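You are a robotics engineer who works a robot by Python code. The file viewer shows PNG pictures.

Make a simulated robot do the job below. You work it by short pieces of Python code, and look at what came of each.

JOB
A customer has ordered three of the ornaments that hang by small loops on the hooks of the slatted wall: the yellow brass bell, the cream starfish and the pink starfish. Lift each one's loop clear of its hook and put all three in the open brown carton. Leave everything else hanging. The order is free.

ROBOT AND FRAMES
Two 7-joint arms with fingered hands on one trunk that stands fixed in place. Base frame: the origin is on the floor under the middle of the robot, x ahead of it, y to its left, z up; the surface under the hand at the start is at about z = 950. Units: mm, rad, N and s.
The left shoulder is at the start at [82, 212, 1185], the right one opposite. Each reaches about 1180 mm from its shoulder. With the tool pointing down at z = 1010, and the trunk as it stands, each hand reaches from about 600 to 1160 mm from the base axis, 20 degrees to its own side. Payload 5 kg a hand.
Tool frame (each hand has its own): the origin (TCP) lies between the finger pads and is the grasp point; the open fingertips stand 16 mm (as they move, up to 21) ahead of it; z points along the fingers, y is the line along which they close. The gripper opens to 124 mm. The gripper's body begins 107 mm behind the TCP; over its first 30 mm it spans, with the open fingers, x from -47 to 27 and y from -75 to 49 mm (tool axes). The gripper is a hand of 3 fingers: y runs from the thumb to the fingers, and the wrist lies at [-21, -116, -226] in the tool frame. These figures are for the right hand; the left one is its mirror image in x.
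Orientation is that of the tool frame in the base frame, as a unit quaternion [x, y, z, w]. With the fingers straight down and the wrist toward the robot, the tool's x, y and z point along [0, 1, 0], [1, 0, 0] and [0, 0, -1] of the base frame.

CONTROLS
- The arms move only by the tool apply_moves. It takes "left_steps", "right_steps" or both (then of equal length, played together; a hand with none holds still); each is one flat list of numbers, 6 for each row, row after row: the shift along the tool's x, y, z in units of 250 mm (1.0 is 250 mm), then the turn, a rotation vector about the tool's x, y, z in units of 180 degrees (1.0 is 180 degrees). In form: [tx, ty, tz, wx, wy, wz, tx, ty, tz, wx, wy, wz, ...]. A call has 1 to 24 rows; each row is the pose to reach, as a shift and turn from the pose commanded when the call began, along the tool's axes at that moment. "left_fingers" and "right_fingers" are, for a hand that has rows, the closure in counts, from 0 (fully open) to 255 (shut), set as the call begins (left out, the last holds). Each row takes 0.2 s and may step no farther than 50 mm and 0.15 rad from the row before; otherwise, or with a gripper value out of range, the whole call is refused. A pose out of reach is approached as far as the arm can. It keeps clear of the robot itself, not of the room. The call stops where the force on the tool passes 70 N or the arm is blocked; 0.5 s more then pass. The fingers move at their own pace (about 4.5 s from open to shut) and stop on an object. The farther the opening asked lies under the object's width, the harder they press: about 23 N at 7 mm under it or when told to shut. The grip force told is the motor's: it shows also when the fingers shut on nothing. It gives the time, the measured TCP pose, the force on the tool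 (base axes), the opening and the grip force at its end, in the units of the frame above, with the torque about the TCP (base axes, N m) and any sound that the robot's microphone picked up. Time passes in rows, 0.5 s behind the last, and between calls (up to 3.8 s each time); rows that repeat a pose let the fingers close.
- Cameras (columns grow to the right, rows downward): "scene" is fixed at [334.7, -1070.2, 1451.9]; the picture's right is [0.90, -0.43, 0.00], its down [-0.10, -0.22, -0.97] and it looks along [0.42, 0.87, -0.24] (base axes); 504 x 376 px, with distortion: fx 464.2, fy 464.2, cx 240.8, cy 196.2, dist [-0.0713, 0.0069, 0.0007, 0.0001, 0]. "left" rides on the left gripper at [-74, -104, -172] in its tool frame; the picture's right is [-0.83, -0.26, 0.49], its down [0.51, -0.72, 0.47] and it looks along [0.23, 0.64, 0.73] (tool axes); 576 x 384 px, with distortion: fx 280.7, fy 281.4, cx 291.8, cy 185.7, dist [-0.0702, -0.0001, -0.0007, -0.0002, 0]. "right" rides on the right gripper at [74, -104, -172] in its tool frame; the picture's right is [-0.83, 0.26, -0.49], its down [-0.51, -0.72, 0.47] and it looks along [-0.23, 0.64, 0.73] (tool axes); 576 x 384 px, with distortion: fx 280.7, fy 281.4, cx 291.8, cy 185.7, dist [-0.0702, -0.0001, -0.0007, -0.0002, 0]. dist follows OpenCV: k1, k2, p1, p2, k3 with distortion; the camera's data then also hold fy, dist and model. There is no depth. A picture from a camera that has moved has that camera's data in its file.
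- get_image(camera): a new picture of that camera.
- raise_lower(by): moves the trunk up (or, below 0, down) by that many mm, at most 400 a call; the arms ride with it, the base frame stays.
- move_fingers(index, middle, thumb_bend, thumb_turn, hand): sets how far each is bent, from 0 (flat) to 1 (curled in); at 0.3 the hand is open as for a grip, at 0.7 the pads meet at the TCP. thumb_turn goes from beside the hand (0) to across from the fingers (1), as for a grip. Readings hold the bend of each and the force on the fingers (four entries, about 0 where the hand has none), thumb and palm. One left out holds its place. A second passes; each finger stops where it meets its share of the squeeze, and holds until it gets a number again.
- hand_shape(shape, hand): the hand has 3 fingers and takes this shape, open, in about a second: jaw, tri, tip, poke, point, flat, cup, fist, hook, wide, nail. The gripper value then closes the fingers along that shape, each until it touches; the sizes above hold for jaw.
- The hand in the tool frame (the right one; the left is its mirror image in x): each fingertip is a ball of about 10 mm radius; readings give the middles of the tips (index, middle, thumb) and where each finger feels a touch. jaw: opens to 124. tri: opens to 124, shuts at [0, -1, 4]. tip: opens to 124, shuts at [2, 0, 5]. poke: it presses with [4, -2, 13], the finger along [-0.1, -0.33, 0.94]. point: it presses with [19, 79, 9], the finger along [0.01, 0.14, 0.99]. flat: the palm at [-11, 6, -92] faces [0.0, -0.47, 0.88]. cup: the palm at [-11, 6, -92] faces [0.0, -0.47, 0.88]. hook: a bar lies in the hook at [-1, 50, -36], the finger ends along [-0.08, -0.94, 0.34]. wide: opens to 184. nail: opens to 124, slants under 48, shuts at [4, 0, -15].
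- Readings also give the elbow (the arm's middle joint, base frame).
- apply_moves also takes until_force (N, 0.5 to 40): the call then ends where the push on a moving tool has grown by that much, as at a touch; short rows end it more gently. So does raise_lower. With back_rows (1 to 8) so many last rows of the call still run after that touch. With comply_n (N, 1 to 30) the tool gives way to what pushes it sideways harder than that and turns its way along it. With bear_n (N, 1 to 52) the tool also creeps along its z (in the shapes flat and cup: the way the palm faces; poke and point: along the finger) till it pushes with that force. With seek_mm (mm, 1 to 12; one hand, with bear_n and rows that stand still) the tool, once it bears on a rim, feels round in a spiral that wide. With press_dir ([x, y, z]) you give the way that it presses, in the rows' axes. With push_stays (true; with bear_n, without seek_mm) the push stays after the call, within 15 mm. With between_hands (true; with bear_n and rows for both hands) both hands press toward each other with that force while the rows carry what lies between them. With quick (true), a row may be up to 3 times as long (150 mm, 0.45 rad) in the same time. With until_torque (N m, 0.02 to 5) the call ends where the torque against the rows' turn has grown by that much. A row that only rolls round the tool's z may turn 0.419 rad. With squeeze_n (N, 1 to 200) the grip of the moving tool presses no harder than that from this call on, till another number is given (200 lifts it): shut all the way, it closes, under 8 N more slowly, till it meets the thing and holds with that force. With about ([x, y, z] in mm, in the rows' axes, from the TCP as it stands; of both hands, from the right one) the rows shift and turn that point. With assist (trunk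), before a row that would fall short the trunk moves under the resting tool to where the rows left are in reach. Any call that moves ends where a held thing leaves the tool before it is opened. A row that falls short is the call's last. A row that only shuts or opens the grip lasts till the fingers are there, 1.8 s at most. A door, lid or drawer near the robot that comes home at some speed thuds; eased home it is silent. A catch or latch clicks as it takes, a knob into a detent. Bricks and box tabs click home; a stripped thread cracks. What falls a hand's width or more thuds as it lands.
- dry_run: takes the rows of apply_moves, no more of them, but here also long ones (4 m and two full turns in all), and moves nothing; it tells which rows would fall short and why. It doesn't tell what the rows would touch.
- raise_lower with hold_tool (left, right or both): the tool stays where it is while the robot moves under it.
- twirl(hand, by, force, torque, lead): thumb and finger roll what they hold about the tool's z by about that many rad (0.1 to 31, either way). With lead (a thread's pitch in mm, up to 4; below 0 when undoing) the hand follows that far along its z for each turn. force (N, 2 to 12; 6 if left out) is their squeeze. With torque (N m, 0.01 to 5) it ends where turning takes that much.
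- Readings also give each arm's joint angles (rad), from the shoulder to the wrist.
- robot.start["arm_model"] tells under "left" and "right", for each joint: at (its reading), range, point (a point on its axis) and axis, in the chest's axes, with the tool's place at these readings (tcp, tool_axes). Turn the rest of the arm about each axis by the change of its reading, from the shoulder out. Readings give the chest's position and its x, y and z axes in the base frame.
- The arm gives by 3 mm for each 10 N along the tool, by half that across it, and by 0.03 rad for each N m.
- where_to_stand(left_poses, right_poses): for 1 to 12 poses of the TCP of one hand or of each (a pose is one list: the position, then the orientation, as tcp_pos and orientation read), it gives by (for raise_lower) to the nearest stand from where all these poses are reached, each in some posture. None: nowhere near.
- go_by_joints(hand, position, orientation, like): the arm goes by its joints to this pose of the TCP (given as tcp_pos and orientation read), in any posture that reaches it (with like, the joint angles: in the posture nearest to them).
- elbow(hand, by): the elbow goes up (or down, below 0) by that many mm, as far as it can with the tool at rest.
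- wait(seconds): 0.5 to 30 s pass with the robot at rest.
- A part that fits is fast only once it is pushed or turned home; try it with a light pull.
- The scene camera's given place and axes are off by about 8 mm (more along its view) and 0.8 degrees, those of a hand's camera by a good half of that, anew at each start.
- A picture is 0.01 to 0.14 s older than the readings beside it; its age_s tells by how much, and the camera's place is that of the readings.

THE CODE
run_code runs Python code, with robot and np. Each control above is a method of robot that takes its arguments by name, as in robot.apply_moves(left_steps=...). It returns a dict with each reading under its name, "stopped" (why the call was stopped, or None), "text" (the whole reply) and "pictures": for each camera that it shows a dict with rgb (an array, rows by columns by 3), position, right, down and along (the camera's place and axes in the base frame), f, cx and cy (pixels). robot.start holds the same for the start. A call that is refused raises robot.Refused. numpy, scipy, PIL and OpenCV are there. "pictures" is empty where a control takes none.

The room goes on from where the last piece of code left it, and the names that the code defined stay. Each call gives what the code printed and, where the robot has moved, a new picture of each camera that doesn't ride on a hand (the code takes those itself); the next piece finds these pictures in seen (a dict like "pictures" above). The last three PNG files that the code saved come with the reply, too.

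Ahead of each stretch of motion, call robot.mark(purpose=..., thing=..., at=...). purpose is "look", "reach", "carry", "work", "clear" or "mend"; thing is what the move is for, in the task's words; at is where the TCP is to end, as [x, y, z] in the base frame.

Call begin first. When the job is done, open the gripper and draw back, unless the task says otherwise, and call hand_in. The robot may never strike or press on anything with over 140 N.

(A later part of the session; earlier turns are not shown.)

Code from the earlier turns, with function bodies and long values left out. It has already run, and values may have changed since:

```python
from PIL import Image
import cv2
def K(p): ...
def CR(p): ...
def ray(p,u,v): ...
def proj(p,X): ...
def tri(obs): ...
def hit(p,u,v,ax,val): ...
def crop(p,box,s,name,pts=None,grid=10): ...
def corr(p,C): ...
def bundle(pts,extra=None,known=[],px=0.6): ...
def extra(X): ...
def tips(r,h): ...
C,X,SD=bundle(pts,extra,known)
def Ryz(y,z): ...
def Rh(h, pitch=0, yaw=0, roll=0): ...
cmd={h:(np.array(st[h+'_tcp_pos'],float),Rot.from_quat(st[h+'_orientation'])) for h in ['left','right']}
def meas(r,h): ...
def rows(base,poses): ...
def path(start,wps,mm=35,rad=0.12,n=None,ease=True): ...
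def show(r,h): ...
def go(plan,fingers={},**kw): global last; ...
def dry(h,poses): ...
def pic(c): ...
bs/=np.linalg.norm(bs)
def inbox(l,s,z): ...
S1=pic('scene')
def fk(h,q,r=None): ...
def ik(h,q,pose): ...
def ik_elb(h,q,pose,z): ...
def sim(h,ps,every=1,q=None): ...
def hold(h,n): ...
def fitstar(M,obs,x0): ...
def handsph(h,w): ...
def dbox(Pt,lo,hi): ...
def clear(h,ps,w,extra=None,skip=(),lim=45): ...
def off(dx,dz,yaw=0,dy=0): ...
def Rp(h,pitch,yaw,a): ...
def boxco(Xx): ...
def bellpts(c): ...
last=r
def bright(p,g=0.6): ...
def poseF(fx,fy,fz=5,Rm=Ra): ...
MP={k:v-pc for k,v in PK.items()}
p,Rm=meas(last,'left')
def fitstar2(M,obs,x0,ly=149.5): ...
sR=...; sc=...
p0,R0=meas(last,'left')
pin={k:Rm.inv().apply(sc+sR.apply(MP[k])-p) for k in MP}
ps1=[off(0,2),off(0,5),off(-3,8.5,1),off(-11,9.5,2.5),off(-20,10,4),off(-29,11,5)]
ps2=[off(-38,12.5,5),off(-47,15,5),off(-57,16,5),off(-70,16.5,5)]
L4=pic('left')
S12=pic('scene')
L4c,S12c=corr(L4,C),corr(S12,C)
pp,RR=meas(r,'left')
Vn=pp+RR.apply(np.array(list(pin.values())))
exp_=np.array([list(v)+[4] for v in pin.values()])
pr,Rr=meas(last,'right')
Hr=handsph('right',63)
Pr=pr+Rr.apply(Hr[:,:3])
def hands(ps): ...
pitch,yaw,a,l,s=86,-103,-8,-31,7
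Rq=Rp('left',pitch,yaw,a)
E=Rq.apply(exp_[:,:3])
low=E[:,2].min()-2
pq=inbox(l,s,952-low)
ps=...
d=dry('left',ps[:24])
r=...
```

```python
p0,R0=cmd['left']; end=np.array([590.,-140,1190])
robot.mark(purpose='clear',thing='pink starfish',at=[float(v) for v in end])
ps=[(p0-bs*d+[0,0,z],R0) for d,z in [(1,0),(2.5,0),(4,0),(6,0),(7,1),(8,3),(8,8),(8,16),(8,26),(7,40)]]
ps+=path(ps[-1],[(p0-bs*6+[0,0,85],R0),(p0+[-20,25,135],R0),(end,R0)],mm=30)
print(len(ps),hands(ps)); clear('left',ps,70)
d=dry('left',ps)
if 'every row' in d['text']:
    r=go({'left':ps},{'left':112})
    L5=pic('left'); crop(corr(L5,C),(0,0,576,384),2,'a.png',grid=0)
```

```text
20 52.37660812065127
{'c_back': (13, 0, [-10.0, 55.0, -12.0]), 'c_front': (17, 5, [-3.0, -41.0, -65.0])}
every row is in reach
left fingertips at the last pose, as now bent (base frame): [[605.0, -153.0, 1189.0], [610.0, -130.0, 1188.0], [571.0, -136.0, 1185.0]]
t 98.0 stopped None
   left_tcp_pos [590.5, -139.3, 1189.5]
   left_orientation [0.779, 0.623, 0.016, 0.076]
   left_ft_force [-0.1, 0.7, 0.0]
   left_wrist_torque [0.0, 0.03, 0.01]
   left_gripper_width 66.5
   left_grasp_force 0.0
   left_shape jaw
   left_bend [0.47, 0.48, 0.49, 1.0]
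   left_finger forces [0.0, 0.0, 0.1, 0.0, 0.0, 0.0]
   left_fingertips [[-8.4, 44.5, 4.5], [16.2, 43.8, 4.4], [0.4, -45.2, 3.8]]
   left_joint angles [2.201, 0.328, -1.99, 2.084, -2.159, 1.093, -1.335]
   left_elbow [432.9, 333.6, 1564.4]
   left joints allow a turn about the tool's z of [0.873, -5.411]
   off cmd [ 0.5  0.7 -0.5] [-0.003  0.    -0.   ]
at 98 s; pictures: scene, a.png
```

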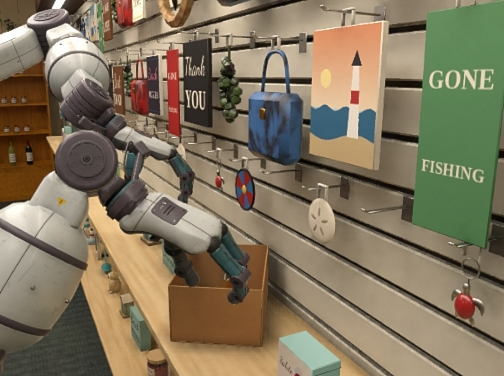

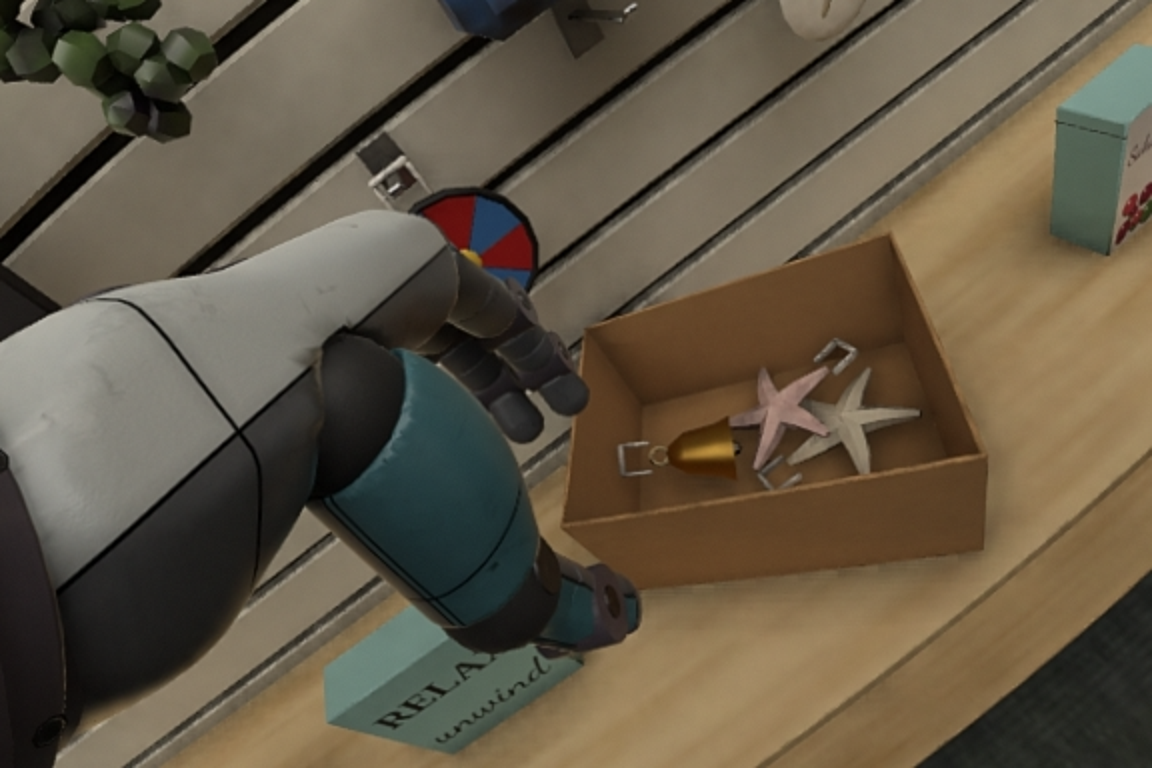

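```python
Sf=pic('scene'); Lf=pic('left')
df=np.abs(cv2.GaussianBlur(Sf['rgb'],(3,3),0).astype(int)-cv2.GaussianBlur(S1['rgb'],(3,3),0).astype(int)).clip(0,63).astype(np.uint8)*4
Image.fromarray(np.hstack([S1['rgb'],Sf['rgb'],df])).resize((1890,470)).save('b.png')
crop(corr(Lf,C),(270,100,510,310),5,'a.png',pts=np.array([X[k] for k in['box_FL','box_BL','box_BR','box_FR']]),grid=0)
```

```text
at 98 s; pictures: b.png, a.png
```

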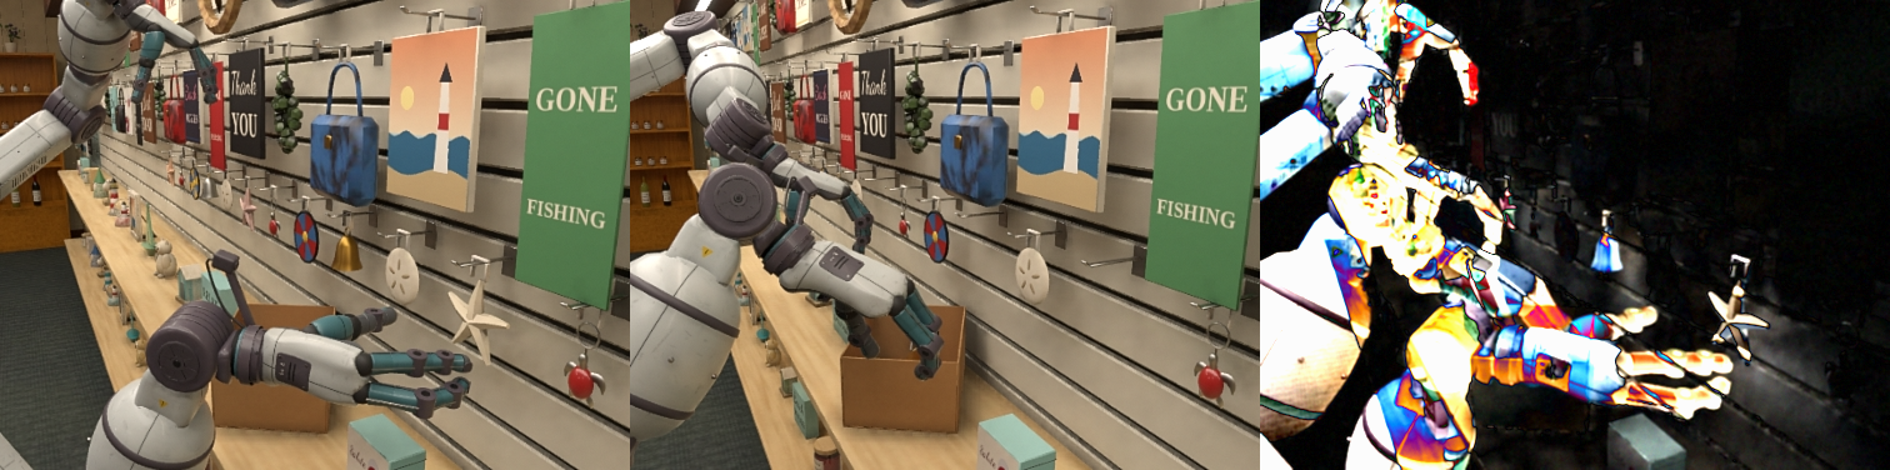

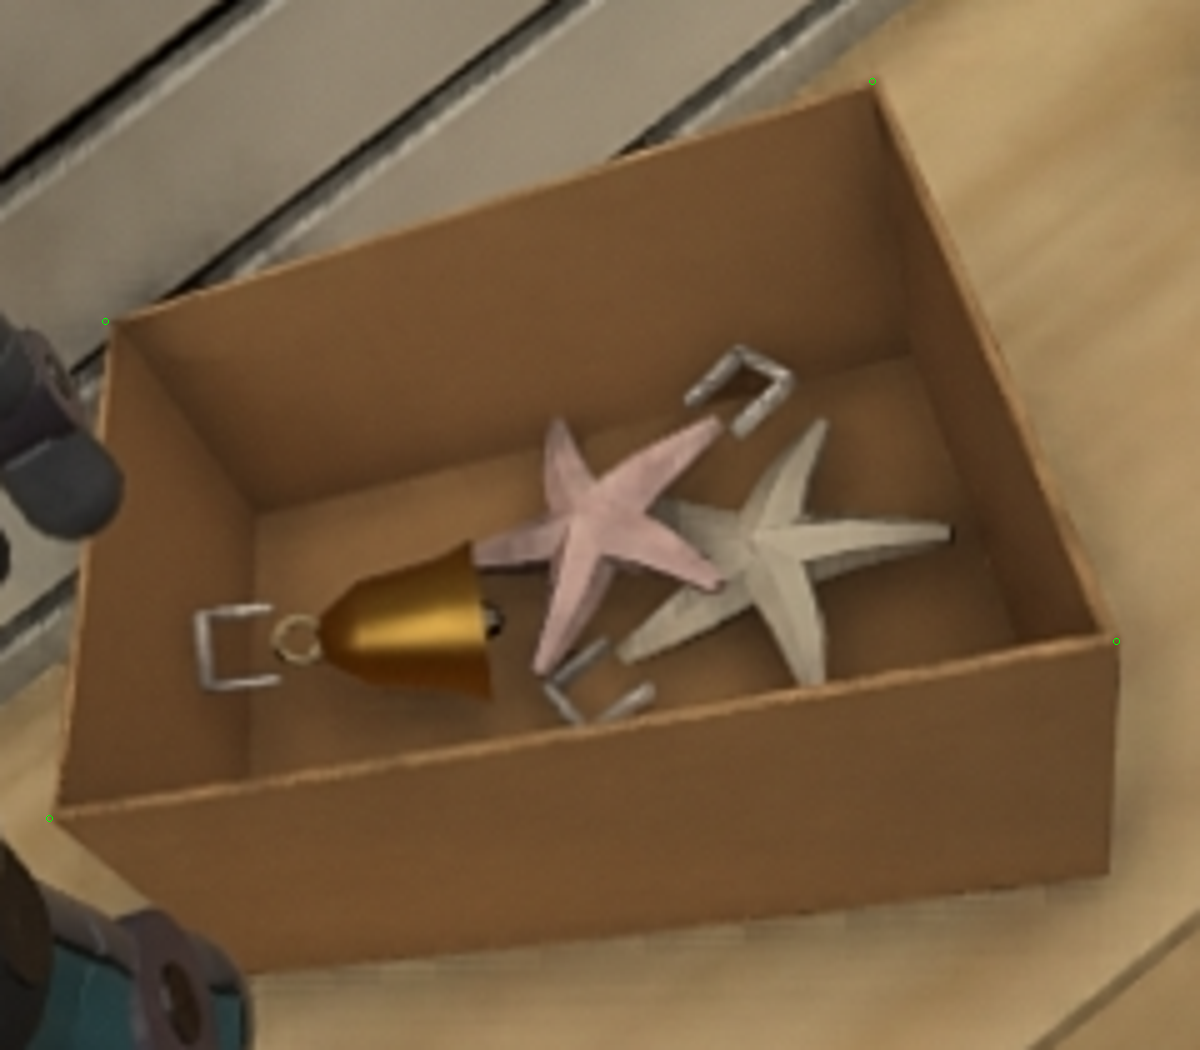

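Request:
hand_in()

```text
Handed in.
```

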